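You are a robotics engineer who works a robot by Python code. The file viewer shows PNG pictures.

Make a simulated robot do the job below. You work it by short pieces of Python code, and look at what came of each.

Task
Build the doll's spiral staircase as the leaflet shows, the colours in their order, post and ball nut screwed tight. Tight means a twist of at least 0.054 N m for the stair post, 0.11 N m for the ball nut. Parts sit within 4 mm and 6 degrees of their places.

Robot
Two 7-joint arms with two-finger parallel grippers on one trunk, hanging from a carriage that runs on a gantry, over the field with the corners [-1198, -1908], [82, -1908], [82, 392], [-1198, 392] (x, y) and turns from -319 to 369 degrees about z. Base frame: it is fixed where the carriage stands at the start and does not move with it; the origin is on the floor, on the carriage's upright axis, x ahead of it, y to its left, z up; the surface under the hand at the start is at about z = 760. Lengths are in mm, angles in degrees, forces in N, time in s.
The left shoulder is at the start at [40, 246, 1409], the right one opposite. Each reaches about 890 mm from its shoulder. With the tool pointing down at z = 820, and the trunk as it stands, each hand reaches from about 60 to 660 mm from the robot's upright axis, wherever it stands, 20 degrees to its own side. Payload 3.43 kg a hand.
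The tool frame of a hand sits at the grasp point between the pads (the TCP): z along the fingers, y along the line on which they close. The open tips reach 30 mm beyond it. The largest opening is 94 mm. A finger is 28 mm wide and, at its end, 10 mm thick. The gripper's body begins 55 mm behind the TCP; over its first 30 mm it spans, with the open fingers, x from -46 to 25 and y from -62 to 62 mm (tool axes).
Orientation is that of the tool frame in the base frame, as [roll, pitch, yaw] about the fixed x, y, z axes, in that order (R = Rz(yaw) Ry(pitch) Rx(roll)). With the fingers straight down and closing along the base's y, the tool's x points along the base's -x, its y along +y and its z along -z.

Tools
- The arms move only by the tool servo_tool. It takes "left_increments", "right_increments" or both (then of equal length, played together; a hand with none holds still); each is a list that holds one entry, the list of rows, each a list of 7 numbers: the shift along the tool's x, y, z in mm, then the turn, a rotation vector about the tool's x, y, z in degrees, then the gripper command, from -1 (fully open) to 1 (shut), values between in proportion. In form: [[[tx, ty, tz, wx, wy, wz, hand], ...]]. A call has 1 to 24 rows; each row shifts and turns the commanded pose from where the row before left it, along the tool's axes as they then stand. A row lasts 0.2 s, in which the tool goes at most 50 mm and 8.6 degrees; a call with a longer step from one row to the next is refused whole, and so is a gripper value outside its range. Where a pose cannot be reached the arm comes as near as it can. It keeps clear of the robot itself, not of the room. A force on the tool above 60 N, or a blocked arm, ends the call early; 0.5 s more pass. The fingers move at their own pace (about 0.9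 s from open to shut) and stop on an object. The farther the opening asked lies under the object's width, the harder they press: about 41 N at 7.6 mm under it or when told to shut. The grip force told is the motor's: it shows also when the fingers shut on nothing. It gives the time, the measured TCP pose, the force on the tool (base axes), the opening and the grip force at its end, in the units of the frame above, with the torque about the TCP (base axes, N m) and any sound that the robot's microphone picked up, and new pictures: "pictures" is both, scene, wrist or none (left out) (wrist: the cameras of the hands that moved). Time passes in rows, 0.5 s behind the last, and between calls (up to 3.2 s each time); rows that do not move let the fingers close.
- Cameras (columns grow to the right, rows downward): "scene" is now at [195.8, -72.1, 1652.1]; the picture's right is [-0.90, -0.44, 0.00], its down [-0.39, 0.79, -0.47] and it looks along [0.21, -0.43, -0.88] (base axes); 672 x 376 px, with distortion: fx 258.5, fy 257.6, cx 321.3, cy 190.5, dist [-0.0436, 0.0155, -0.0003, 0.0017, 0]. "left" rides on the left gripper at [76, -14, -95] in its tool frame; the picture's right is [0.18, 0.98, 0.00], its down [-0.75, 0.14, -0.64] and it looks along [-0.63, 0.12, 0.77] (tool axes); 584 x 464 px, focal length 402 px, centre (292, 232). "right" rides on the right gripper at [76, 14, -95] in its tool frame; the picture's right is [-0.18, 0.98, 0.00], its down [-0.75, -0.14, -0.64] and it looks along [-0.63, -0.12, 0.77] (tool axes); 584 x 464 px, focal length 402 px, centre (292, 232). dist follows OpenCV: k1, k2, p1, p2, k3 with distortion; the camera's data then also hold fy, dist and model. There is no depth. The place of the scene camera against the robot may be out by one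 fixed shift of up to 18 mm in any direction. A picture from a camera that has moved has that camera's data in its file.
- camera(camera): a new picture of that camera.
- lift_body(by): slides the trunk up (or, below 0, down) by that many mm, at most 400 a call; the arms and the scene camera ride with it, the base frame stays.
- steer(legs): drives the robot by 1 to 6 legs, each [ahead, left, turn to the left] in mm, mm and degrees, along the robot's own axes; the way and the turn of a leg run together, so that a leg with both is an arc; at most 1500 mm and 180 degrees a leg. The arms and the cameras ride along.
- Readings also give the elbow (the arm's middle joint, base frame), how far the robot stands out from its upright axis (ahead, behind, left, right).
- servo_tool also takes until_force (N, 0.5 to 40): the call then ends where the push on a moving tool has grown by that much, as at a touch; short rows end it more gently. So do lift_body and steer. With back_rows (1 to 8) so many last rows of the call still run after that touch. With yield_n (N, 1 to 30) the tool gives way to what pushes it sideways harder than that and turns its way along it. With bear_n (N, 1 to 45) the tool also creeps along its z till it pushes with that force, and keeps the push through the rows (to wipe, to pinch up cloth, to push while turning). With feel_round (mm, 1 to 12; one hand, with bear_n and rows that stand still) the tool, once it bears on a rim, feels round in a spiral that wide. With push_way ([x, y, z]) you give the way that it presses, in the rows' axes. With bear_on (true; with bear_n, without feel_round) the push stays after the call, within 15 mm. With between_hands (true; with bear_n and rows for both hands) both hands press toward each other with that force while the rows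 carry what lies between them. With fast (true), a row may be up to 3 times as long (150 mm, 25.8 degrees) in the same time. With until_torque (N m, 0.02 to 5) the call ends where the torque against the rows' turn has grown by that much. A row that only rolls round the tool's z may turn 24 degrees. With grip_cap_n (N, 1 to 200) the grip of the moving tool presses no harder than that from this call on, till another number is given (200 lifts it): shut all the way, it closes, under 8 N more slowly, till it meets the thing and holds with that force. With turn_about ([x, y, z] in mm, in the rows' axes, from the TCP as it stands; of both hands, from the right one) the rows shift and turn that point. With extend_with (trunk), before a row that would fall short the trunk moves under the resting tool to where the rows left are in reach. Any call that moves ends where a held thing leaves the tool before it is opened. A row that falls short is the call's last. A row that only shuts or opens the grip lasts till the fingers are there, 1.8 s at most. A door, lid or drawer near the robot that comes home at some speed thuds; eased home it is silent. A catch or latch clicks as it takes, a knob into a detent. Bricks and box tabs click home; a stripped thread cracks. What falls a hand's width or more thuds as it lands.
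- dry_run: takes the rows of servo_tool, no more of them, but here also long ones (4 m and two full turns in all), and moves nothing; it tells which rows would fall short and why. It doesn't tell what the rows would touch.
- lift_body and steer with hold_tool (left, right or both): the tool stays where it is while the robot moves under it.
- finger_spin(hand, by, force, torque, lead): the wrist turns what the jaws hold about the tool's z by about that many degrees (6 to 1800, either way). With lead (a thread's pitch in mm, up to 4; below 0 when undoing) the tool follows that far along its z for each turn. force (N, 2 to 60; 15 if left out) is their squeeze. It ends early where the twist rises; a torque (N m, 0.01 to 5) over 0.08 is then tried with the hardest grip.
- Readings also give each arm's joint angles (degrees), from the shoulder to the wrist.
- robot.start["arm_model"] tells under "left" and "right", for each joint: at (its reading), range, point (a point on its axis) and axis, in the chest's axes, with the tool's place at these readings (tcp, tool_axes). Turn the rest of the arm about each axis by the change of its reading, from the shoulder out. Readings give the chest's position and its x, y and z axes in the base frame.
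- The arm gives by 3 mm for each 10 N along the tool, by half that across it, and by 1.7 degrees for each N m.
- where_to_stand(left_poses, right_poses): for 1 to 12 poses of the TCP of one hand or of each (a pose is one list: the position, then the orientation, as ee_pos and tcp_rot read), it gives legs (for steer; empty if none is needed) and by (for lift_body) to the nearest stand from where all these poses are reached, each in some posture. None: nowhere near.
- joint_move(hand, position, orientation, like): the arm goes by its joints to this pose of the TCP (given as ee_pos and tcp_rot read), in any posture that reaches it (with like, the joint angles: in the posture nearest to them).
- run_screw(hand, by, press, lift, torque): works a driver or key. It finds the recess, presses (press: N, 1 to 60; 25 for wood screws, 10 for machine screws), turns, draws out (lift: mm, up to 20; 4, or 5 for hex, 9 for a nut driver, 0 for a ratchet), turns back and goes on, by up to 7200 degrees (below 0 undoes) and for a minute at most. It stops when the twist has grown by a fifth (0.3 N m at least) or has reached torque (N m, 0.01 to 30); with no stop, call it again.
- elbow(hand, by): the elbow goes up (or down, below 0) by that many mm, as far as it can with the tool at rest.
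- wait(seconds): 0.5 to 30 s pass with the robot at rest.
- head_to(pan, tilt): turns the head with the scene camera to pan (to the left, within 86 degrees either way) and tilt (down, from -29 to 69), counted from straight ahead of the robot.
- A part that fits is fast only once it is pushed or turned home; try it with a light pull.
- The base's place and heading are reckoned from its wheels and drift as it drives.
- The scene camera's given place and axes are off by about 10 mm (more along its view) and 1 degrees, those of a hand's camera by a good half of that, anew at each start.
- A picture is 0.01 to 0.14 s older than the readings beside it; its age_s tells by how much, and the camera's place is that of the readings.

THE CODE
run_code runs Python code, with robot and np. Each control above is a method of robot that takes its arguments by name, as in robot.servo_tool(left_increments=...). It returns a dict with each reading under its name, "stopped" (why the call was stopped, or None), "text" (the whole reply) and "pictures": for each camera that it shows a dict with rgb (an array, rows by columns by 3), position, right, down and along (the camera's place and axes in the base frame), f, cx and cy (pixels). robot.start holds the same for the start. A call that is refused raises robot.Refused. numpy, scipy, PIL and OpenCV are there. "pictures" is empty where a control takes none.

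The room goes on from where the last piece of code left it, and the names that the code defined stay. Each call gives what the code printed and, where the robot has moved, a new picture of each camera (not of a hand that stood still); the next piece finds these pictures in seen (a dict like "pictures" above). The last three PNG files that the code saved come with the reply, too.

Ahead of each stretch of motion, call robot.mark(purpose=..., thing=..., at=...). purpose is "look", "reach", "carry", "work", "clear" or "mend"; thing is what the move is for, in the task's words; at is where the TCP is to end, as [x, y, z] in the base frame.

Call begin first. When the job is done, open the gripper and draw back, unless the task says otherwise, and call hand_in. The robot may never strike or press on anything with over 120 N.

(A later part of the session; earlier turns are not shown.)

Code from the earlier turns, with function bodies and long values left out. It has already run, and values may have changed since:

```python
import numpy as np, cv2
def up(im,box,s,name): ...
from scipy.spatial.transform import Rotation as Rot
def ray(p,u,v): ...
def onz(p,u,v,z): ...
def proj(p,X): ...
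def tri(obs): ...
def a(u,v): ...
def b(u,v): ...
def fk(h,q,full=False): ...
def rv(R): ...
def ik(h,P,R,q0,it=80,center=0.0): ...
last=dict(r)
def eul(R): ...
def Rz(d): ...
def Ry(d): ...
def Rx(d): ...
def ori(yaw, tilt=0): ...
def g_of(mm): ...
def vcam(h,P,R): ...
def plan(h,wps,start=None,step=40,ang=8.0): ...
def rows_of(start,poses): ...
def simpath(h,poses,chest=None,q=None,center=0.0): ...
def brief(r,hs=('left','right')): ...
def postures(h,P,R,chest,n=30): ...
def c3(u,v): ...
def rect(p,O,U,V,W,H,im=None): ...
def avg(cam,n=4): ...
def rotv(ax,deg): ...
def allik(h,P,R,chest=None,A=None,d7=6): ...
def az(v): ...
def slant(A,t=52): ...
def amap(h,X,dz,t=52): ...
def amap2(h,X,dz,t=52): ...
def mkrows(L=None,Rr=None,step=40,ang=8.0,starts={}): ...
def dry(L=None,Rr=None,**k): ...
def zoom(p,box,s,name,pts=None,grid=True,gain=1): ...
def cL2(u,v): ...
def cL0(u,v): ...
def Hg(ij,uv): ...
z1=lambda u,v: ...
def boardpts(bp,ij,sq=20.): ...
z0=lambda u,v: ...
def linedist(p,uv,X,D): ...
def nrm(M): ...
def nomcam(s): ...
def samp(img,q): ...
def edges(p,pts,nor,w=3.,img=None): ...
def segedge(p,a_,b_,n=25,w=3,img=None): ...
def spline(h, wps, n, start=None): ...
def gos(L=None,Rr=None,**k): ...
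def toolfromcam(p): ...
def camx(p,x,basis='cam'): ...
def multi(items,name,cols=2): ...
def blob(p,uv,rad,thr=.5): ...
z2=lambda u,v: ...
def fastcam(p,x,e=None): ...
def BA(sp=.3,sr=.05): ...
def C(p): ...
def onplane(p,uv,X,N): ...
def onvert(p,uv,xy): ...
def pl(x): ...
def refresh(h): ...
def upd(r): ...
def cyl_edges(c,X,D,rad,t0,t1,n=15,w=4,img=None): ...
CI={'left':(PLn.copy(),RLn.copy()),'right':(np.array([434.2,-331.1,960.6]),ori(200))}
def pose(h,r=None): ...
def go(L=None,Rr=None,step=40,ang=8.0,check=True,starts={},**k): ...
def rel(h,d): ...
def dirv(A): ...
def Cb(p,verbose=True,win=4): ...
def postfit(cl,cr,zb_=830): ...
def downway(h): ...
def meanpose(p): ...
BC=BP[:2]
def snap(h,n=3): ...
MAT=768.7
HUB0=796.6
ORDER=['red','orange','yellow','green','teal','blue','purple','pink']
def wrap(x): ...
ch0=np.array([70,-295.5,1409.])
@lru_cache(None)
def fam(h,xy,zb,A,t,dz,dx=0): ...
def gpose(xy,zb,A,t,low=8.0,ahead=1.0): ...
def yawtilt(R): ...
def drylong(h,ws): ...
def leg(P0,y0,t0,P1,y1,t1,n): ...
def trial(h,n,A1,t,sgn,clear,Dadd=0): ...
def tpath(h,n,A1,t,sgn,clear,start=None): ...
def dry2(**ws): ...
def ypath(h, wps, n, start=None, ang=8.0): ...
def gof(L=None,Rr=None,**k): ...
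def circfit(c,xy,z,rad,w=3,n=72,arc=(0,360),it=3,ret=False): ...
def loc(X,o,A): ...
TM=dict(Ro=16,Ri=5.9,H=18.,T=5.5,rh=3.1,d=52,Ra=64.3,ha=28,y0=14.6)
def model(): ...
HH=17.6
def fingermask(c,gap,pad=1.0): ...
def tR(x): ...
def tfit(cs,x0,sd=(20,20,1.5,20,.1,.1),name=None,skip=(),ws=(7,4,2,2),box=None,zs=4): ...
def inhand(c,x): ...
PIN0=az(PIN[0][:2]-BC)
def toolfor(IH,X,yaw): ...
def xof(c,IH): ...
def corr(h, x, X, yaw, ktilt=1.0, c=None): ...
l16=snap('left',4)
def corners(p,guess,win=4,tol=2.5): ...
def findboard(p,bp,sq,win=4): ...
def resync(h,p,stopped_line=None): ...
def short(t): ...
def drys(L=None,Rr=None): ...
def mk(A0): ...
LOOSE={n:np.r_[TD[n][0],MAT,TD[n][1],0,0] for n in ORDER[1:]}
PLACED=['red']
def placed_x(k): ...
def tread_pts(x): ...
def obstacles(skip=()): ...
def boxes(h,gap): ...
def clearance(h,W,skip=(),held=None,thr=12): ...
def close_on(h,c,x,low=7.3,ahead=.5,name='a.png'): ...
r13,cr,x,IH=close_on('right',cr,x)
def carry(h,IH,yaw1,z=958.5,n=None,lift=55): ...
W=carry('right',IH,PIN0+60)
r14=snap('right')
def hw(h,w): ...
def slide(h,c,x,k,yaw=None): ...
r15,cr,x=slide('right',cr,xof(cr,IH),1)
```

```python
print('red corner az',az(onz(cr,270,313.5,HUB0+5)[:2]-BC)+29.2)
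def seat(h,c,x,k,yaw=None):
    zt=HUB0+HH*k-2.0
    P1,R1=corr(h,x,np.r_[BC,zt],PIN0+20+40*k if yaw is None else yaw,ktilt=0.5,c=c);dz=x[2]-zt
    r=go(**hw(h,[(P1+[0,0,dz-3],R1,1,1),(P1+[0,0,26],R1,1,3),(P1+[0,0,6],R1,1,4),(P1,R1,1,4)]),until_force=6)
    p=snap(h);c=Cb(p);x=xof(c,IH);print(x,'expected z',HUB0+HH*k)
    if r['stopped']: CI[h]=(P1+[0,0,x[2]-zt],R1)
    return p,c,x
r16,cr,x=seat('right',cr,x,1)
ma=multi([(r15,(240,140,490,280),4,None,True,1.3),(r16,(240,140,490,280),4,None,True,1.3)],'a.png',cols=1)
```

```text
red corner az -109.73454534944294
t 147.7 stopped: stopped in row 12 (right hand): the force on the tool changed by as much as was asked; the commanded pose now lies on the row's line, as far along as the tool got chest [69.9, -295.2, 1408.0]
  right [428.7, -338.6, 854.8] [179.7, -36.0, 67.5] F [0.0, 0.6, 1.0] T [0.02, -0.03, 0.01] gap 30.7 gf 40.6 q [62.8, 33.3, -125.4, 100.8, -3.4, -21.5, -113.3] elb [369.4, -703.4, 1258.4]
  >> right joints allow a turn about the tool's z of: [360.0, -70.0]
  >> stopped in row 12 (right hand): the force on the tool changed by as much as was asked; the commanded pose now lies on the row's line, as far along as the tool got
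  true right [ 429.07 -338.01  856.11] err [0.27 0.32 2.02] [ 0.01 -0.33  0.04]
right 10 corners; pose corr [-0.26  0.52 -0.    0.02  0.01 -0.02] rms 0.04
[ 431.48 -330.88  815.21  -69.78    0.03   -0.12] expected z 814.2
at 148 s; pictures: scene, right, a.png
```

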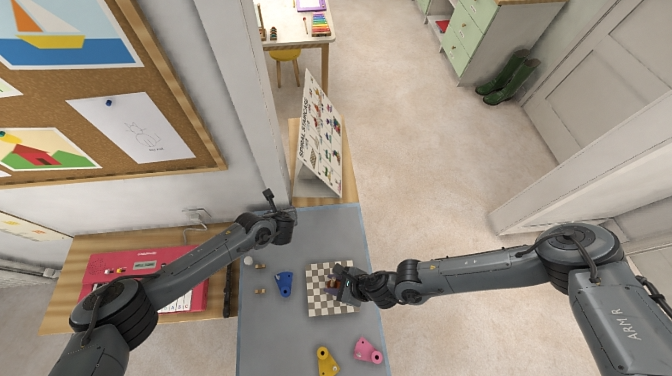

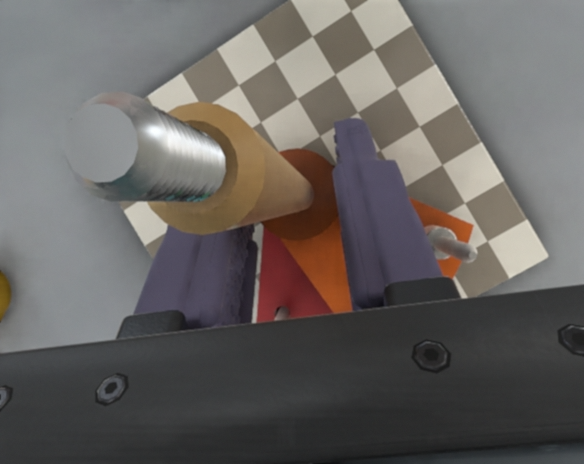

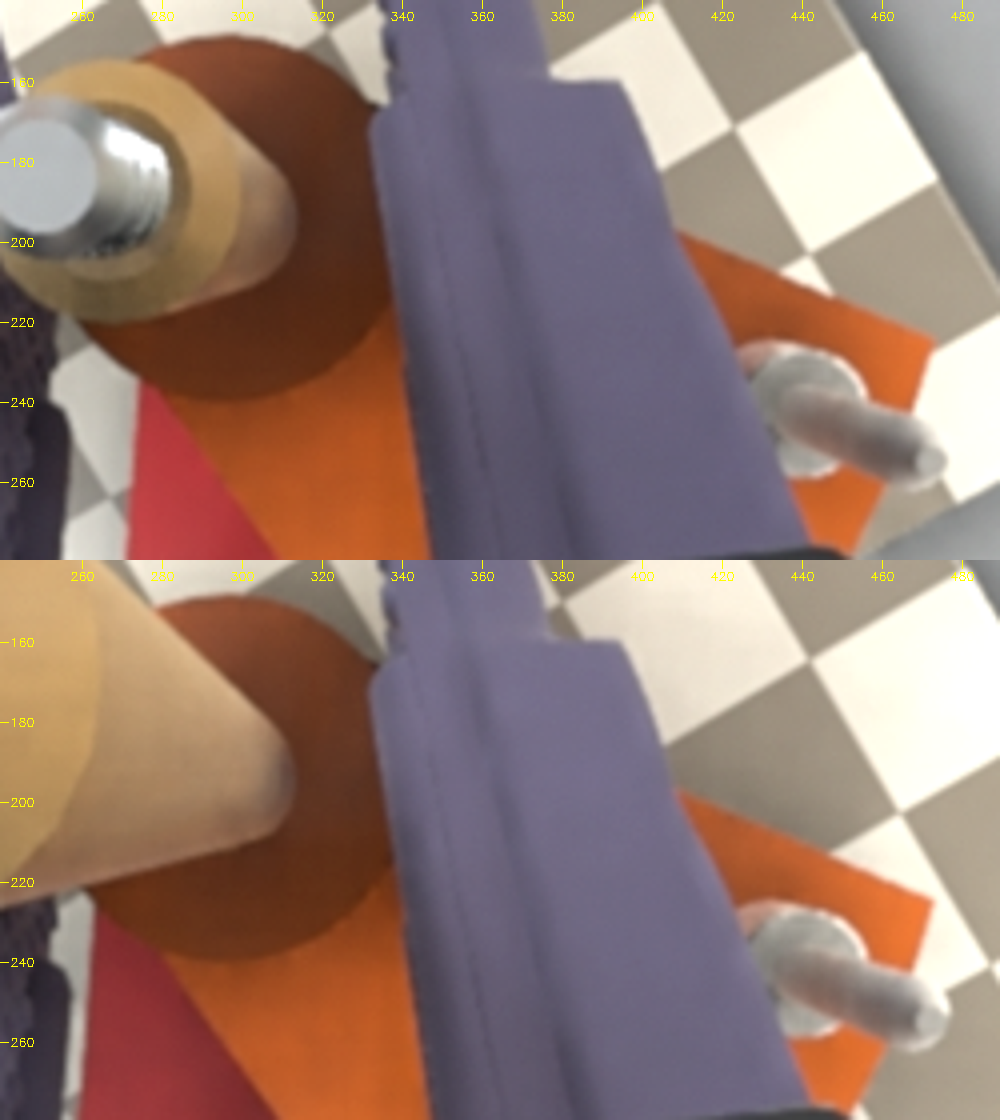

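```python
PLACED.append('orange');HH=17.8
c=Cb(r14,False)
LOOSE['yellow']=tfit((c,30.6),[250.8,-283,MAT,198,0,0],sd=(20,20,.5,20,.1,.1));LOOSE['blue']=tfit((Cb(l16,False),30.6),LOOSE['blue'],sd=(20,20,.5,20,.1,.1))
def fetch(h,n,A0,t=36,back=0,nrows=None,via=(),up=62,out=28,hov=70):
    P0,R0_=CI[h];y0,t0=yawtilt(R0_);A_=y0-180
    Ph=gpose(LOOSE[n][:2],MAT+hov,A0,t)[0]-back*dirv(A0);y1=y0+wrap(A0+180-y0)
    Pa=P0-up*R0_[:,2];Pb=Pa-out*dirv(A_)+(Ph-Pa)*[.1,.1,0]
    wp=[(Pa,y0,t0,g_of(41)),(Pb,y0+(y1-y0)*.08,t0,g_of(44))]+[(np.array(P,float),y0+(y1-y0)*s,t0+(-t-t0)*s,g_of(55)) for P,s in via]+[(Ph,y1,-t,g_of(70))]
    L_=sum(np.linalg.norm(a_[0]-b_[0]) for a_,b_ in zip(wp,wp[1:]))
    nrows=nrows or min(23,int(np.ceil(max(abs(y1-y0)/7.5+4,(L_+up)/28))))
    return [(P0,R0_,g_of(40))]+ypath(h,wp,nrows,start=(P0,y0,t0,g_of(40)))
def rest(n,A0,t=36):
    k=ORDER.index(n);x=LOOSE[n];D=wrap(PIN0+20+40*k-x[3]);y1=A0+180;A1=A0+D
    Pg=gpose(x[:2],MAT,A0,t)[0];Pt=gpose(BC,962,A1,t)[0];Pb=gpose(BC,HUB0+HH*k,A1,t)[0];s=max(.15,1-88/np.linalg.norm((Pt-Pg)[:2]));Pm=Pg+(Pt-Pg)*[s,s,1]
    return [(Pg,ori(y1,-t)),(Pg+[0,0,55],ori(y1,-t))]+leg(Pg+[0,0,55],y1,-t,Pm,y1+D*.75,-t,3)+leg(Pm,y1+D*.75,-t,Pt,y1+D,-t,2)+[(Pb,ori(y1+D,-t))]
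def test(h,n,A0,t=36,**k):
    W=fetch(h,n,A0,t,**k);w=[(P,R) for P,R,g in W[::-1][::2][::-1]];print(n,A0,'fetch rows',len(w),dry2(**{h:w+rest(n,A0,t)}));return W
for A0 in (-60,-50,-40,-30,-20,0,10): test('right','yellow',A0)
```

```text
tread [ 250.61 -282.86  769.13  196.49    0.01    0.06] inl 183 / 192 med 0.19
tread [ 431.66 -180.78  768.46    5.43    0.      0.02] inl 180 / 185 med 0.12
yellow -60 fetch rows 11 right hand would fall short: row 7, 8, 9, 10, 11, 12, 13, 14, 15, 16, 17 (row 7: joint 5, 7 at its end; short by 17.0 mm and 11.0 degrees; other posture ok)
yellow -50 fetch rows 11 right hand would fall short: row 7, 8, 9, 10, 11, 12, 13, 14, 15, 16 (row 7: joint 5, 7 at its end; short by 6.0 mm and 3.0 degrees; other posture ok)
yellow -40 fetch rows 10 right hand would fall short: row 7, 8, 9, 10, 11, 12, 13, 14, 15, 16, 17 (row 7: joint 5, 7 at its end; short by 16.0 mm and 9.0 degrees; other posture ok)
yellow -30 fetch rows 9 right hand would fall short: row 7, 8, 9, 10, 11, 12, 13, 14, 15 (row 7: joint 5, 7 at its end; short by 25.0 mm and 12.0 degrees; other posture ok)
yellow -20 fetch rows 9 right hand would fall short: row 7, 8, 9, 10, 11, 12, 13, 14 (row 7: joint 5, 7 at its end; short by 8.0 mm and 3.0 degrees; other posture ok)
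yellow 0 fetch rows 7 right hand would fall short: row 7, 9, 10 (row 7: joint 5, 7 at its end; short by 57.0 mm and 13.0 degrees; other posture ok)
yellow 10 fetch rows 7 right hand would fall short: row 7 (row 7: joint 5, 7 at its end; short by 27.0 mm and 6.0 degrees; other posture ok)
at 148 s; pictures: scene
```

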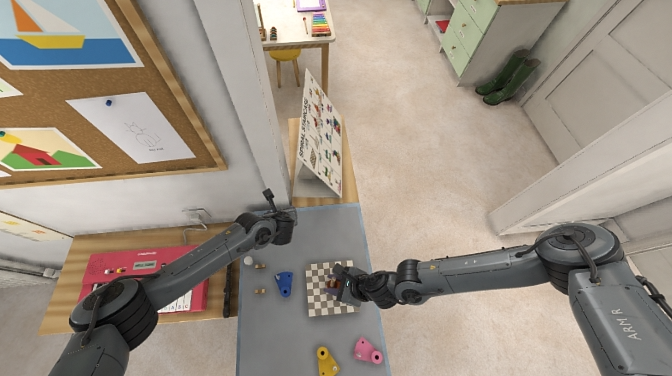

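```python
np.set_printoptions(precision=0)
for dz in (0,70):
  for A0 in (-25,0,15,25):
    for hov in (0,70):
        x_=allik('right',*gpose(LOOSE['yellow'][:2],MAT+hov,A0,36),ch0+[0,0,dz]);x_=x_[(x_[:,6]<0)&(x_[:,2]<0)]
        x_=x_[np.argsort(x_[:,6])]
        print(dz,A0,hov,len(x_));print(x_[::max(1,len(x_)//5),:8])
np.set_printoptions(precision=2)
for A0 in (15,20,25): test('right','yellow',A0,hov=55)
```

```text
0 -25 0 28
[[ -33.  -15.  -49.   80.   68.  -14. -171.    1.]
 [ -22.   -7.  -66.   76.   80.  -30. -161.    4.]
 [  31.   -5. -139.   79.   72. -104.  -93.    8.]
 [  31.    2. -128.   87.   34. -100.  -64.   15.]
 [  28.    6. -117.   89.   -2.  -99.  -39.   16.]
 [  24.    5. -107.   87.  -35. -100.  -15.   15.]]
0 -25 70 13
[[  42.   -4. -139.   98.   55. -114.  -75.    1.]
 [  38.    2. -129.  101.   34. -111.  -63.    4.]
 [  36.    5. -125.  102.   23. -110.  -57.    5.]
 [  31.    8. -115.  102.    2. -109.  -45.    6.]
 [  25.   10. -106.  102.  -19. -110.  -33.    5.]
 [  22.   10. -101.  101.  -30. -110.  -27.    5.]
 [  15.    9.  -90.   99.  -51. -113.  -15.    2.]]
0 0 0 29
[[ -21.    6.  -71.   89.   66.  -32. -171.    1.]
 [  -5.   10.  -93.   86.   78.  -47. -159.    6.]
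 [  33.   -0. -144.   87.   75.  -88. -111.    3.]
 [  38.    2. -142.   93.   43.  -90.  -81.    5.]
 [  40.    4. -135.   96.    6.  -90.  -51.   12.]
 [  39.    4. -127.   94.  -32.  -90.  -21.   20.]]
0 0 70 16
[[  48.   -2. -146.  107.   49. -101.  -81.    1.]
 [  47.    4. -139.  108.   29.  -99.  -69.    8.]
 [  42.    9. -128.  109.   -1.  -99.  -51.   16.]
 [  36.   11. -117.  108.  -30.  -99.  -33.   16.]
 [  31.   12. -109.  106.  -50. -101.  -21.   14.]
 [  23.   11. -100.  103.  -71. -105.   -9.   10.]]
0 15 0 36
[[ -16.   16.  -76.   94.   57.  -36. -171.    1.]
 [  10.   17. -110.   92.   70.  -55. -150.   14.]
 [  27.   10. -134.   92.   71.  -70. -129.   13.]
 [  40.    4. -146.   95.   53.  -80.  -99.    1.]
 [  48.    1. -143.   99.   -3.  -83.  -45.    4.]
 [  49.   -6. -140.   96.  -47.  -81.   -3.    7.]]
0 15 70 14
[[  53.    2. -146.  112.   30.  -91.  -75.    1.]
 [  52.    5. -141.  113.   13.  -91.  -63.    6.]
 [  51.    7. -136.  113.   -4.  -91.  -51.   11.]
 [  49.    8. -131.  112.  -22.  -91.  -39.   16.]
 [  46.    8. -126.  111.  -39.  -92.  -27.   21.]
 [  42.    8. -121.  109.  -56.  -93.  -15.   22.]
 [  38.    8. -116.  107.  -74.  -95.   -3.   10.]]
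0 25 0 19
[[ -14.   21.  -78.   98.   48.  -37. -171.    1.]
 [   0.   23.  -95.   97.   55.  -45. -159.   13.]
 [   9.   22. -106.   96.   58.  -50. -152.   20.]
 [  20.   19. -121.   96.   61.  -57. -141.   23.]
 [  29.   15. -133.   96.   60.  -64. -129.   14.]
 [  36.   11. -141.   97.   57.  -69. -117.    6.]
 [  41.    7. -146.   98.   51.  -73. -105.    1.]]
0 25 70 18
[[   9.   23. -107.  109.   74.  -55. -171.    1.]
 [  19.   20. -119.  108.   80.  -61. -165.    4.]
 [  58.    3. -146.  115.   11.  -85.  -63.    1.]
 [  57.    3. -141.  115.  -12.  -85.  -45.    6.]
 [  56.    3. -136.  114.  -34.  -85.  -27.   11.]
 [  54.    1. -133.  112.  -55.  -85.   -9.   14.]]
70 -25 0 45
[[ -30.  -22.  -36.   64.   56.   -4. -165.    1.]
 [ -16.  -10.  -66.   57.   71.  -30. -144.   13.]
 [  -0.   -4.  -99.   55.   75.  -60. -123.    9.]
 [  13.   -2. -119.   61.   64.  -80.  -99.   20.]
 [  24.    1. -123.   72.   16.  -88.  -51.   24.]]
70 -25 70 28
[[ -33.  -15.  -49.   80.   68.  -14. -171.    1.]
 [ -22.   -7.  -66.   76.   80.  -30. -161.    4.]
 [  31.   -5. -139.   79.   72. -104.  -93.    8.]
 [  31.    2. -128.   87.   34. -100.  -64.   15.]
 [  28.    6. -117.   89.   -2.  -99.  -39.   16.]
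 [  24.    5. -107.   87.  -35. -100.  -15.   15.]]
70 0 0 43
[[ -28.   -4.  -50.   74.   48.  -15. -171.    1.]
 [  -9.    6.  -83.   71.   62.  -38. -147.   22.]
 [   9.    7. -114.   70.   63.  -60. -123.   21.]
 [  24.    4. -133.   74.   48.  -75.  -93.   14.]
 [  33.    1. -138.   79.   15.  -80.  -57.    9.]
 [  38.   -5. -138.   78.  -27.  -79.  -15.    9.]]
70 0 70 29
[[ -21.    6.  -71.   89.   66.  -32. -171.    1.]
 [  -5.   10.  -93.   86.   78.  -47. -159.    6.]
 [  33.   -0. -144.   87.   75.  -88. -111.    3.]
 [  38.    2. -142.   93.   43.  -90.  -81.    5.]
 [  40.    4. -135.   96.    6.  -90.  -51.   12.]
 [  39.    4. -127.   94.  -32.  -90.  -21.   20.]]
70 15 0 29
[[ -24.    7.  -59.   80.   42.  -22. -171.    1.]
 [  -9.   14.  -83.   78.   51.  -34. -153.   19.]
 [   4.   15. -102.   77.   55.  -45. -138.   29.]
 [  15.   13. -119.   77.   54.  -55. -123.   28.]
 [  26.    8. -134.   79.   47.  -65. -103.   13.]
 [  35.    4. -143.   81.   33.  -71.  -81.    4.]]
70 15 70 36
[[ -16.   16.  -76.   94.   57.  -36. -171.    1.]
 [  10.   17. -110.   92.   70.  -55. -150.   14.]
 [  27.   10. -134.   92.   71.  -70. -129.   13.]
 [  40.    4. -146.   95.   53.  -80.  -99.    1.]
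 [  48.    1. -143.   99.   -3.  -83.  -45.    4.]
 [  49.   -6. -140.   96.  -47.  -81.   -3.    7.]]
70 25 0 24
[[ -20.   13.  -63.   83.   35.  -24. -171.    1.]
 [ -10.   17.  -78.   82.   41.  -31. -159.   13.]
 [   4.   19.  -99.   81.   46.  -40. -143.   29.]
 [  15.   17. -116.   81.   48.  -48. -129.   31.]
 [  24.   14. -128.   81.   46.  -55. -116.   19.]
 [  33.    8. -141.   82.   41.  -62.  -99.    6.]]
70 25 70 19
[[ -14.   21.  -78.   98.   48.  -37. -171.    1.]
 [   0.   23.  -95.   97.   55.  -45. -159.   13.]
 [   9.   22. -106.   96.   58.  -50. -152.   20.]
 [  20.   19. -121.   96.   61.  -57. -141.   23.]
 [  29.   15. -133.   96.   60.  -64. -129.   14.]
 [  36.   11. -141.   97.   57.  -69. -117.    6.]
 [  41.    7. -146.   98.   51.  -73. -105.    1.]]
yellow 15 fetch rows 6 every row is in reach
yellow 20 fetch rows 6 every row is in reach
yellow 25 fetch rows 6 every row is in reach
at 148 s; pictures: scene
```

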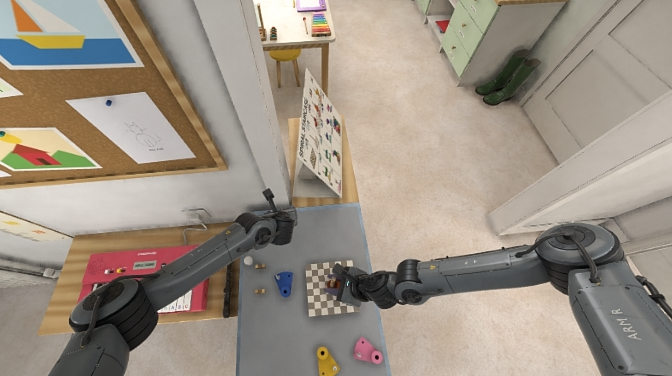

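```python
for A0 in (4,8,12): W=test('right','yellow',A0,hov=50);print(drys(Rr=W))
W=fetch('right','yellow',12,hov=50);clearance('right',W);print(len(W))
```

```text
yellow 4 fetch rows 7 right hand would fall short: row 9, 10 (row 9: joint 5, 7 at its end; short by 9.0 mm and 0.0 degrees; other posture ok)
right hand would fall short: row 14 (row 14: joint 5, 7 at its end; short by 11.0 mm and 2.0 degrees; other posture ok)
yellow 8 fetch rows 7 every row is in reach
every row is in reach
yellow 12 fetch rows 7 every row is in reach
every row is in reach
right close: {('post', 'cam'): (8.2, 1), ('post', 'tip+1'): (9.4, 1), ('post', 'fing+1'): (9.5, 1), ('post', 'tip-1'): (9.2, 1), ('post', 'fing-1'): (9.2, 1), ('red', 'tip+1'): (10.6, 1), ('red', 'tip-1'): (10.5, 1), ('orange', 'tip+1'): (0.0, 1), ('orange', 'fing+1'): (4.7, 2), ('orange', 'tip-1'): (0.0, 1)}
13
at 148 s; pictures: scene
```

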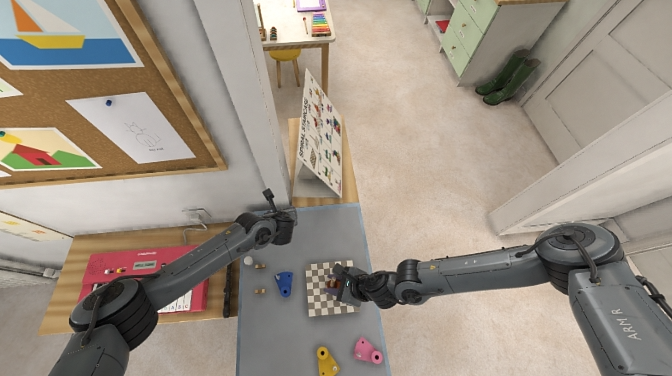

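```python
W=fetch('right','yellow',10,hov=45)
robot.mark(purpose="reach",thing="yellow tread",at=gpose(LOOSE['yellow'][:2],MAT,10,36)[0].round(1).tolist())
r=gos(Rr=W)
r17=snap('right');cr=C(r17)
x=tfit((cr,70),LOOSE['yellow'],sd=(3,3,2,1,.1,.1),name='a.png');inhand(cr,x);
```

```text
t 151.2 stopped: None chest [69.9, -295.3, 1408.5]
  right [245.4, -284.2, 850.5] [179.6, -36.0, 10.2] F [0.6, -0.3, -0.1] T [0.0, 0.0, 0.03] gap 69.7 gf 0.1 q [3.3, 14.8, -103.2, 97.6, 83.3, -53.6, -167.7] elb [121.4, -598.0, 1072.8]
  >> right joints allow a turn about the tool's z of: [340.0, 0.0]
  true right [ 245.55 -284.8   851.11] err [ 2.3  -0.64 -2.97] [-0.24 -0.06 -0.11]
tread [ 251.89 -283.05  769.66  196.64    0.      0.05] inl 154 / 160 med 0.12
 corner rel. hub (along,right,up) [-0.09  0.48 48.76]
at 151 s; pictures: scene, right, a.png
```

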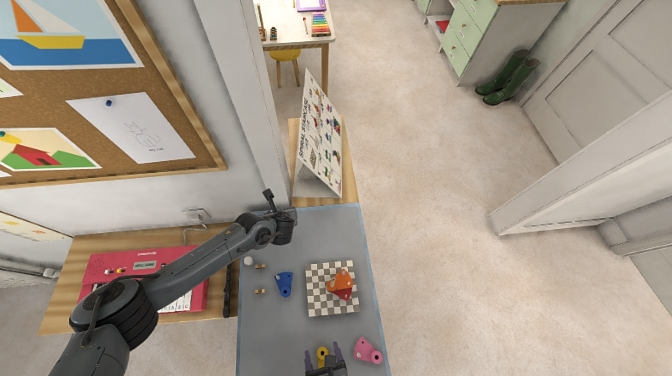

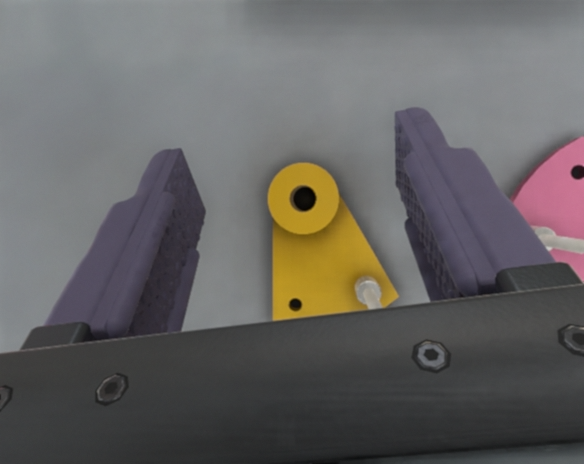

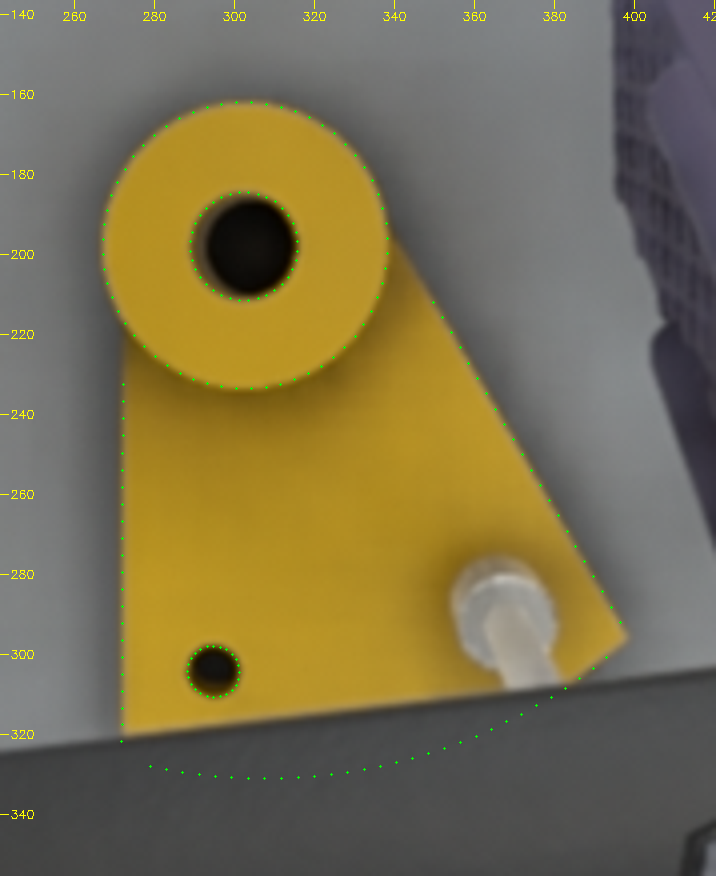

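```python
def blend(h,p,k=.7): CI[h]=(CI[h][0]+(p['T'][0]-CI[h][0])*k,CI[h][1])
def descend(h,p,x,low=7.6,ahead=.5):
    blend(h,p);c=C(p);A_=az(c['TR'][:,2]);d=(x[:3]+[0,0,low]-ahead*dirv(A_))-(c['TP']+c['TR']@[-13.8,0,30]);Pg=rel(h,d)
    Rg=Rot.from_rotvec(rv(ori(*yawtilt(c['TR']))@c['TR'].T)*.7).as_matrix()@CI[h][1]
    W=plan(h,[(Pg+[0,0,min(30,-d[2]*.6)],Rg,g_of(46),3),(Pg+[0,0,8],Rg,g_of(41),2),(Pg,Rg,g_of(41),2)]);clearance(h,W,thr=8)
    go(**hw(h,W));p=snap(h);c=C(p);x=tfit((c,41),x,sd=(3,3,2,.3,.1,.1));inhand(c,x);return p,c,x
r18,cr,x=descend('right',r17,x)
r19,cr,x,IH=close_on('right',cr,x)
del LOOSE['yellow']
W=carry('right',IH,PIN0+100,z=960);clearance('right',W,held=IH);print(len(W),drys(Rr=W))
```

```text
right close: {('yellow', 'tip+1'): (4.5, 5), ('yellow', 'tip-1'): (4.7, 7)}
t 153.1 stopped: None chest [69.9, -295.2, 1408.5]
  right [243.2, -282.1, 809.8] [-179.8, -36.2, 9.8] F [-0.2, -0.2, 0.0] T [0.03, -0.01, -0.01] gap 40.4 gf 0.1 q [1.5, 14.9, -100.5, 90.0, 71.9, -50.2, -156.1] elb [115.2, -598.6, 1073.3]
  >> right joints allow a turn about the tool's z of: [260.0, -210.0]
  true right [ 244.14 -282.23  810.37] err [-0.18  1.75 -0.26] [-0.04 -0.32 -0.14]
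tread [ 251.4  -282.66  769.62  196.61    0.      0.05] inl 101 / 107 med 0.08
 corner rel. hub (along,right,up) [-0.91 -1.89  8.11]
t 153.9 stopped: None chest [69.9, -295.2, 1408.5]
  right [244.8, -283.7, 808.9] [-179.8, -36.2, 9.8] F [0.5, 0.1, -1.0] T [0.0, 0.01, -0.01] gap 30.6 gf 40.9 q [1.4, 15.1, -100.5, 90.1, 71.9, -50.2, -156.0] elb [116.9, -601.1, 1075.0]
  >> right joints allow a turn about the tool's z of: [260.0, -210.0]
  true right [ 243.74 -283.38  809.98] err [-1.17  2.04  0.  ] [-0.06 -0.18 -0.13]
tread [ 251.56 -282.04  769.01  198.01   -0.      0.05] inl 70 / 75 med 0.12
 corner rel. hub (along,right,up) [-0.87  0.14  8.07]
right close: {('post', 'held'): (8.6, 24)}
24 every row is in reach
at 154 s; pictures: scene, right, a.png
```

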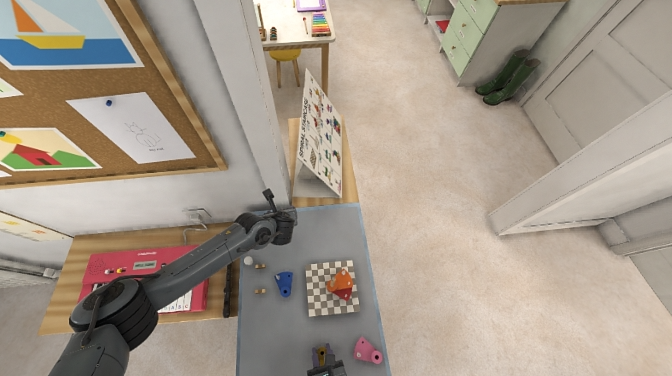

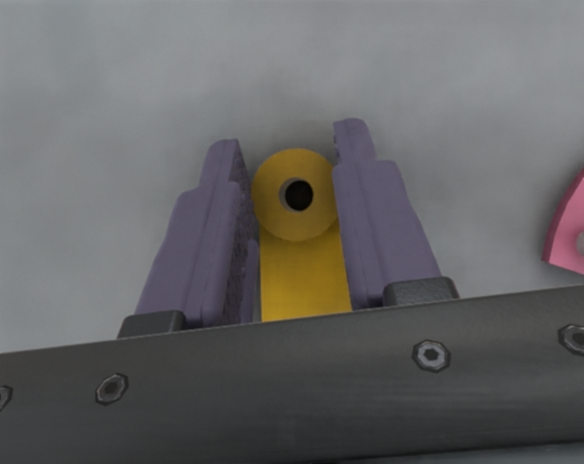

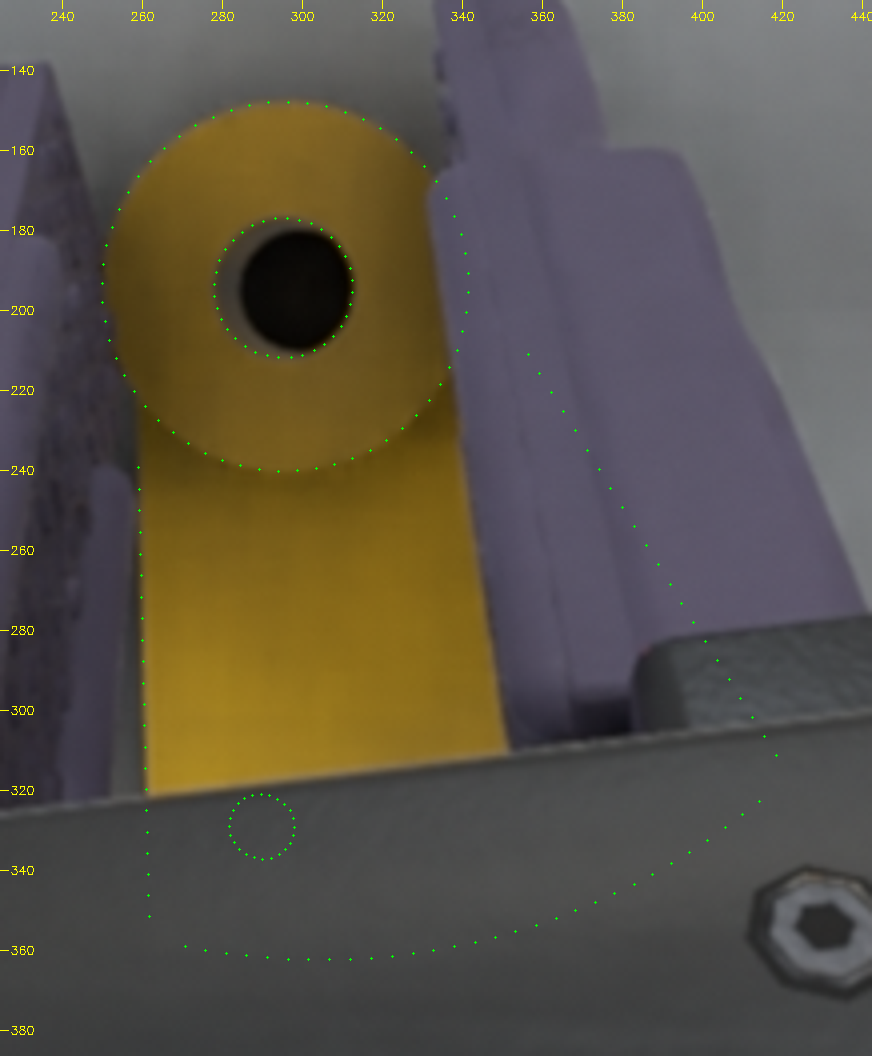

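```python
robot.mark(purpose="carry",thing="yellow tread",at=W[-1][0].round(1).tolist())
r=gos(Rr=W)
r20=snap('right');cr=Cb(r20);print(xof(cr,IH))
x20=tfit((cr,30.6),xof(cr,IH),sd=(2,2,1.5,2,1,1))
ma=multi([(r19,(230,135,360,330),5,None,True,1.3),(r20,(230,135,360,330),5,None,True,1.3)],'a.png',cols=2)
```

```text
t 159.2 stopped: None chest [69.8, -295.2, 1408.1]
  right [438.0, -333.0, 1001.1] [-179.4, -36.0, 141.5] F [0.0, 0.3, -0.1] T [0.01, -0.05, -0.01] gap 30.6 gf 40.8 q [70.9, 26.6, -95.2, 91.4, -69.4, 17.9, -167.8] elb [410.0, -662.5, 1300.7]
  >> right joints allow a turn about the tool's z of: [340.0, -30.0]
  true right [ 436.65 -334.2  1002.41] err [-1.19  1.02  1.98] [-0.44  0.11 -0.11]
right 5 corners; pose corr [-0.49 -0.51 -0.06 -0.03  0.03 -0.05] rms 0.04
[ 430.76 -329.99  961.24  -30.12   -0.44    0.13]
tread [ 430.63 -329.89  961.03  -29.66   -0.51    0.06] inl 59 / 67 med 0.21
at 159 s; pictures: scene, right, a.png
```

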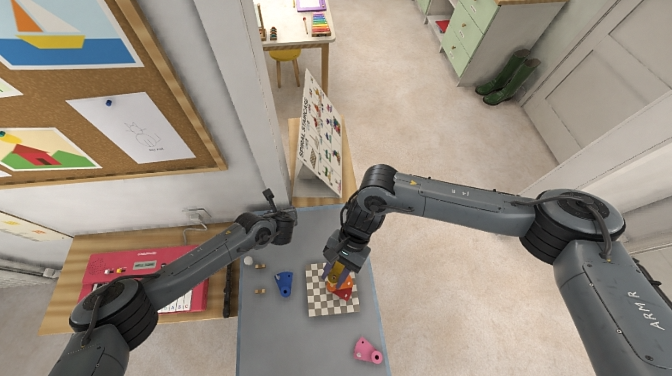

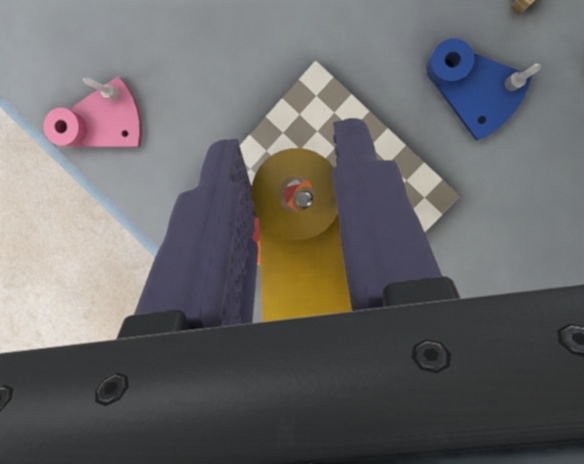

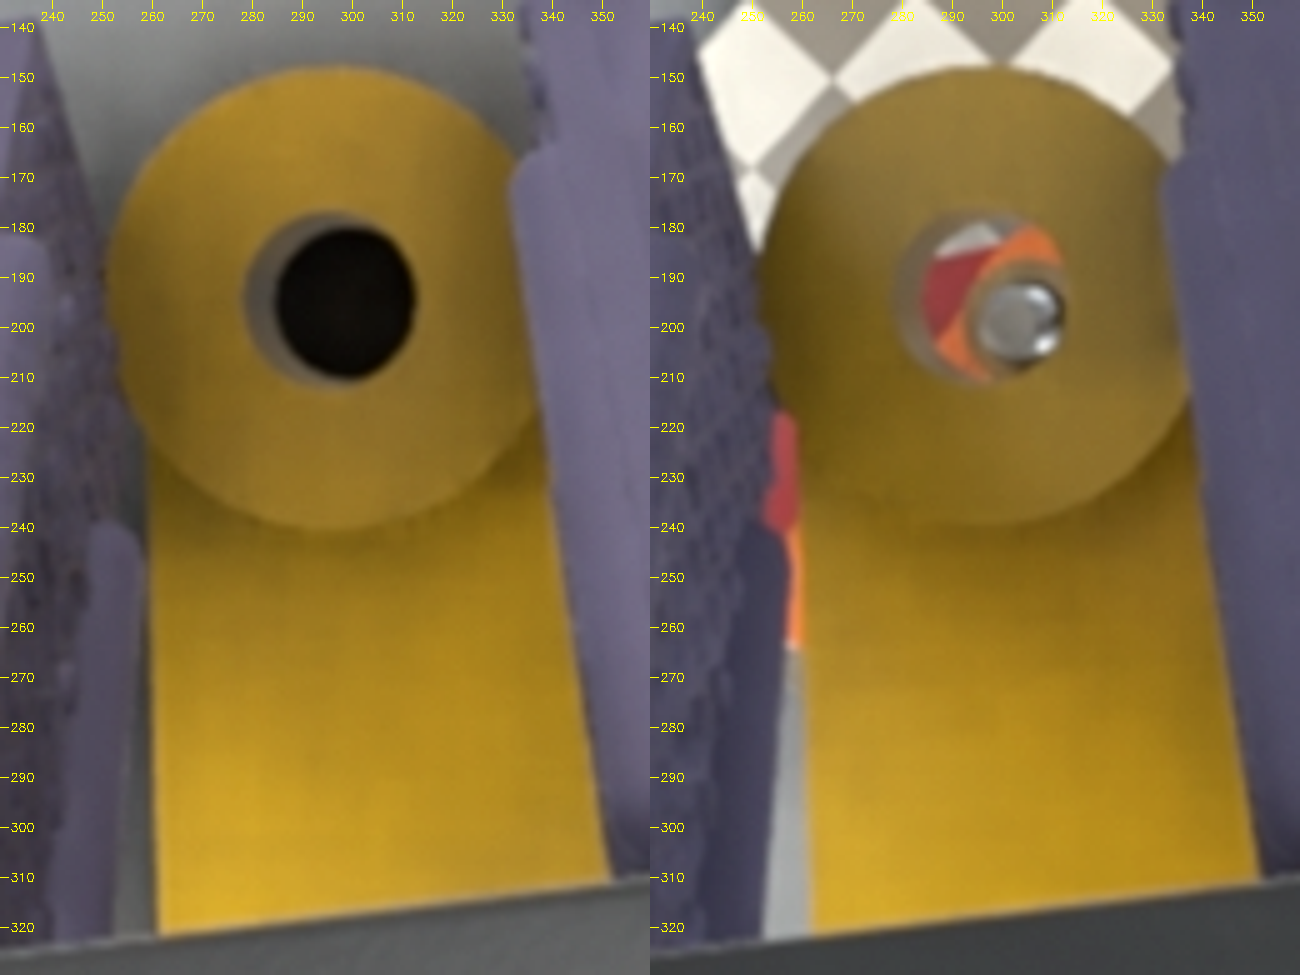

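```python
print('stud',onz(cr,*ma(1014,320),952))
r21,cr,x=slide('right',cr,xof(cr,IH),2)
ma=multi([(r20,(230,135,360,330),5,None,True,1.3),(r21,(230,135,360,330),5,None,True,1.3)],'a.png',cols=2)
```

```text
stud [ 431.86 -330.52  952.  ]
t 163.2 stopped: None chest [70.6, -294.9, 1408.7]
  right [437.4, -335.4, 909.6] [179.8, -36.0, 141.9] F [1.1, -0.7, 0.2] T [0.02, -0.09, -0.01] gap 30.6 gf 40.4 q [69.4, 20.8, -109.9, 79.7, -55.1, 21.5, -172.6] elb [413.7, -632.4, 1288.0]
  >> right joints allow a turn about the tool's z of: [360.0, -20.0]
  true right [ 437.58 -334.81  909.73] err [-1.3   1.42  1.36] [-0.19 -0.24 -0.31]
right 12 corners; pose corr [-0.14 -0.3  -0.12 -0.03 -0.   -0.06] rms 0.06
[ 431.61 -330.9   869.09  -30.2     0.1    -0.33]
at 163 s; pictures: scene, right, a.png
```

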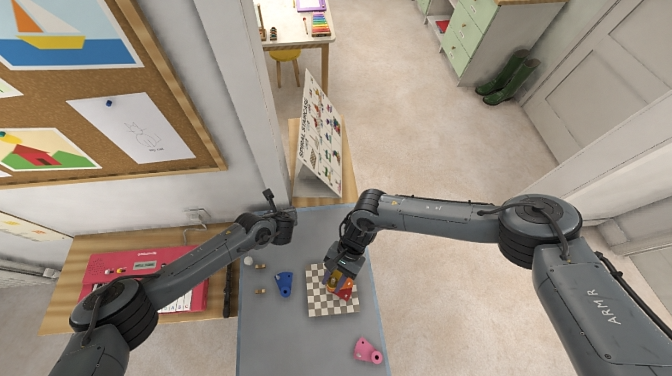

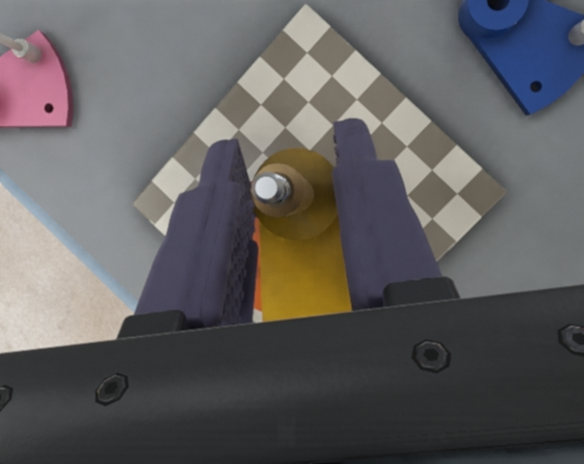

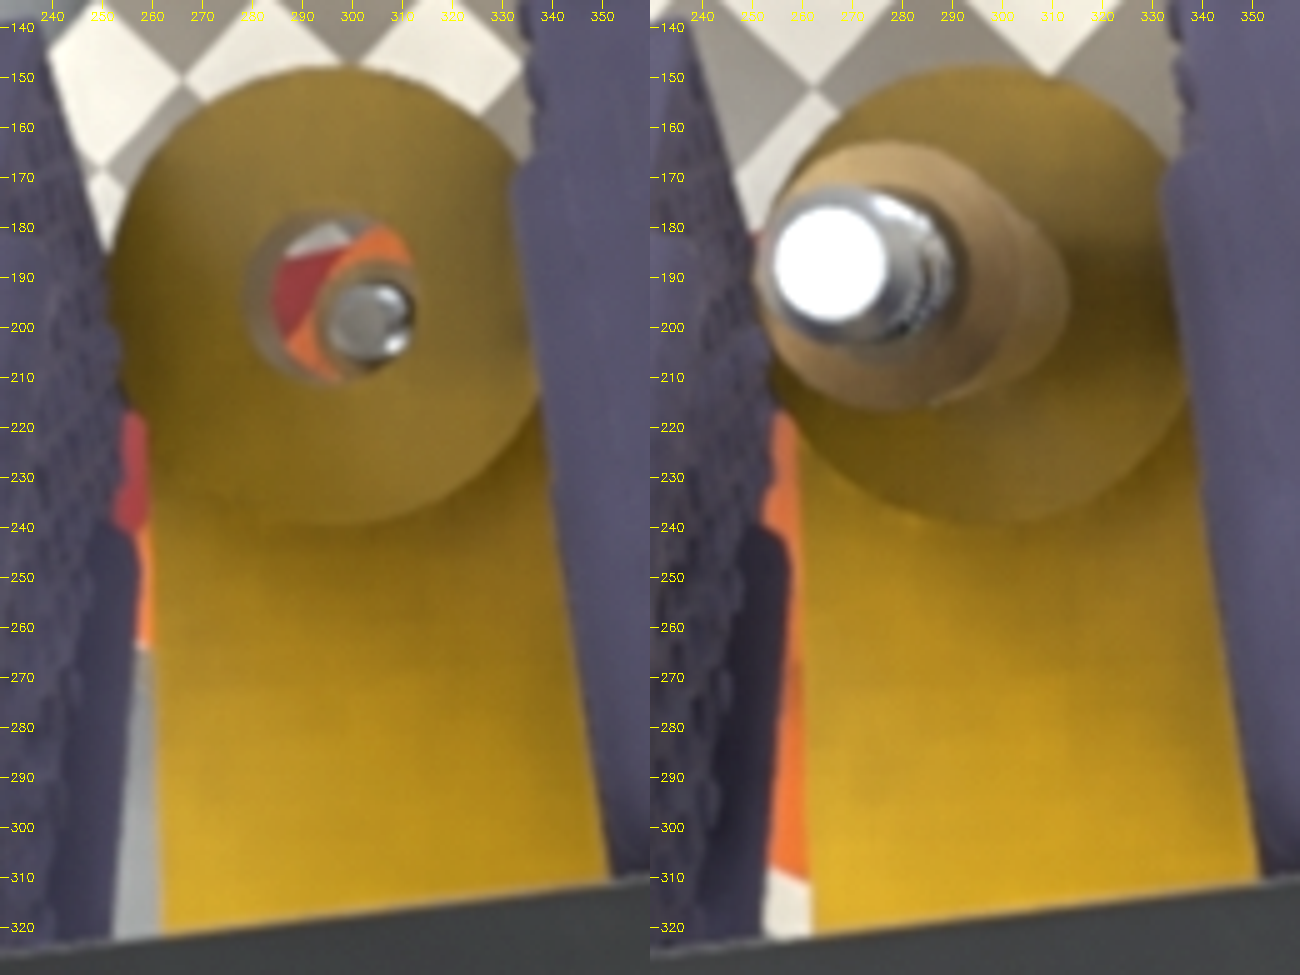

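```python
r22,cr,x=seat('right',cr,x,2)
ma=multi([(r21,(230,135,360,330),5,None,True,1.3),(r22,(230,135,360,330),5,None,True,1.3)],'a.png',cols=2)
```

```text
t 166.2 stopped: stopped in row 12 (right hand): the force on the tool changed by as much as was asked; the commanded pose now lies on the row's line, as far along as the tool got chest [70.4, -294.9, 1408.2]
  right [437.0, -335.5, 873.6] [179.9, -36.1, 141.9] F [0.1, -0.3, -0.1] T [0.01, 0.04, 0.05] gap 30.6 gf 41.1 q [70.9, 16.2, -120.6, 74.6, -44.9, 26.7, -170.0] elb [422.5, -608.2, 1284.9]
  >> right joints allow a turn about the tool's z of: [360.0, -20.0]
  >> stopped in row 12 (right hand): the force on the tool changed by as much as was asked; the commanded pose now lies on the row's line, as far along as the tool got
  true right [ 436.96 -336.13  872.75] err [-2.29 -0.05  3.28] [-0.14 -0.21 -0.5 ]
right 14 corners; pose corr [ 0.62  0.36  0.31  0.    0.   -0.09] rms 0.04
[ 431.74 -330.92  833.05  -30.2     0.12   -0.16] expected z 832.2
at 166 s; pictures: scene, right, a.png
```

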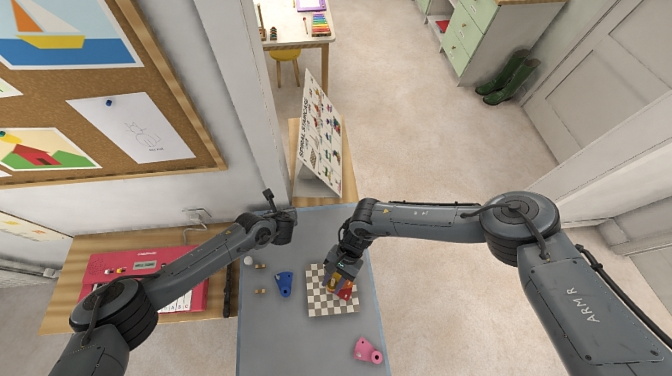

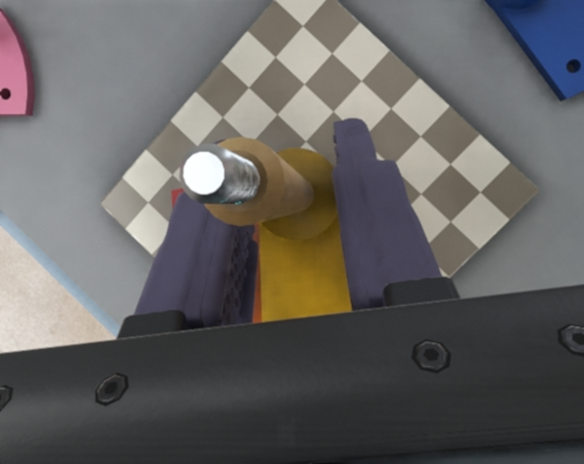

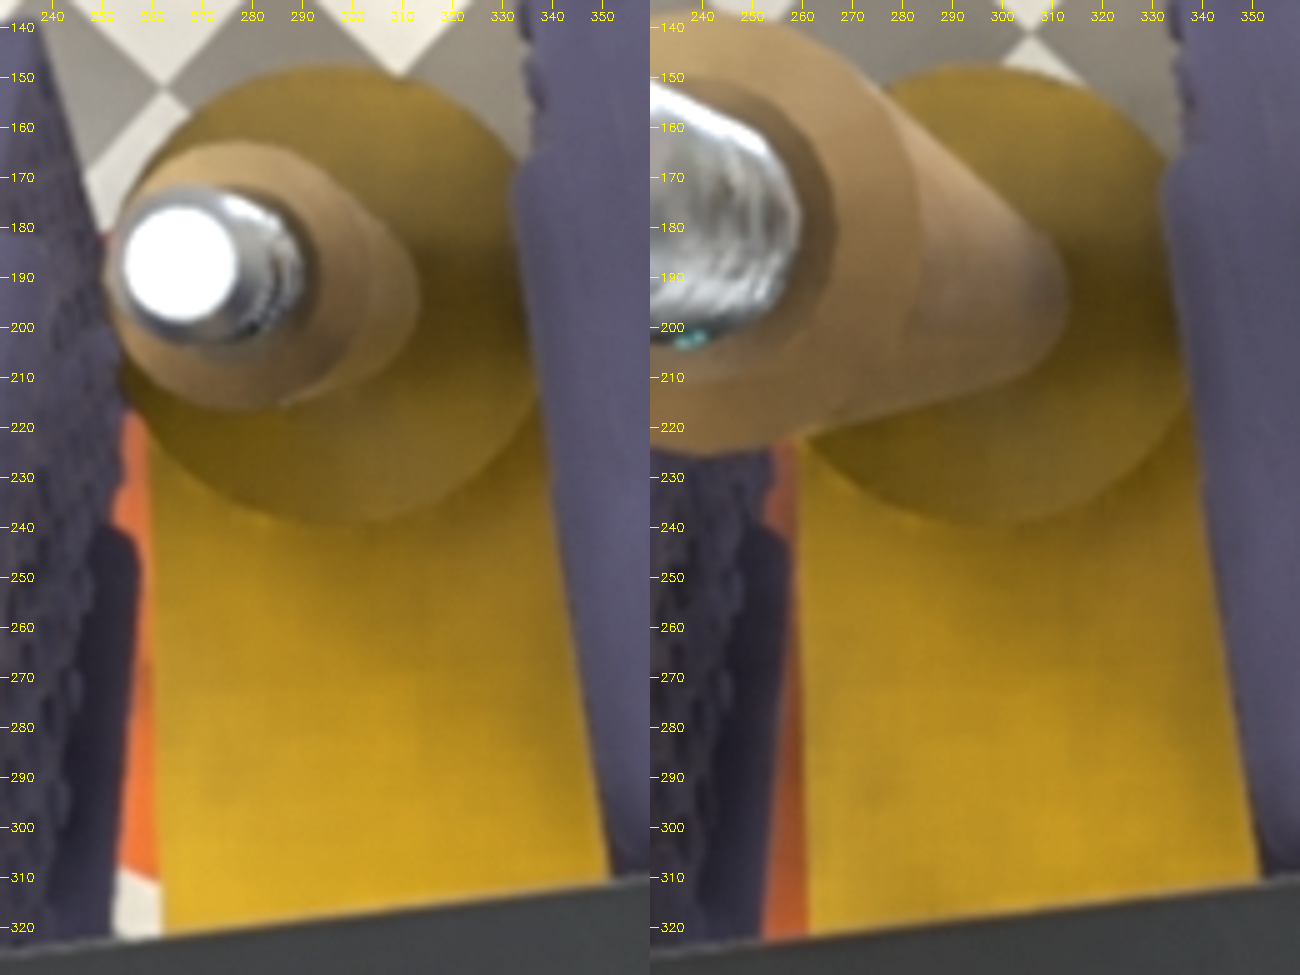

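```python
PLACED.append('yellow');HH=18.0;HUB0=796.8;TM['H']=17.9
blend('right',r22)
c=Cb(r20,False);LOOSE['pink']=tfit((c,30.6),[225.7,-438.8,MAT,58,0,0],sd=(20,20,.5,20,.1,.1))
l21=snap('left');cl=C(l21);xg=tfit((cl,68),LOOSE['green'],sd=(9,9,2,9,.1,.1),name='a.png');inhand(cl,xg);LOOSE['green']=xg
print('green',dry2(left=rest('green',8)[:5]))
LOOSE['purple'][:2]=(141.5,-268.7)
for A0 in (70,80,90,100): W=test('right','teal',A0,via=[((440,-425,930),.25),((300,-360,915),.55)],hov=55)
clearance('right',W)
```

```text
tread [ 224.57 -438.18  768.79   58.17    0.01    0.02] inl 188 / 193 med 0.22
tread [ 695.82 -183.29  768.95  122.32   -0.     -0.  ] inl 111 / 128 med 0.14
 corner rel. hub (along,right,up) [-24.23   0.54  76.41]
green every row is in reach
teal 70 fetch rows 12 every row is in reach
teal 80 fetch rows 12 every row is in reach
teal 90 fetch rows 12 every row is in reach
teal 100 fetch rows 12 every row is in reach
right close: {('post', 'tip+1'): (5.3, 5), ('post', 'fing+1'): (8.9, 1), ('post', 'tip-1'): (9.8, 1), ('post', 'fing-1'): (9.8, 1), ('orange', 'tip+1'): (8.1, 1), ('orange', 'tip-1'): (7.8, 1), ('yellow', 'tip+1'): (0.0, 1), ('yellow', 'fing+1'): (5.6, 2), ('yellow', 'tip-1'): (0.0, 1), ('yellow', 'fing-1'): (10.8, 1)}
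at 166 s; pictures: scene, a.png
```

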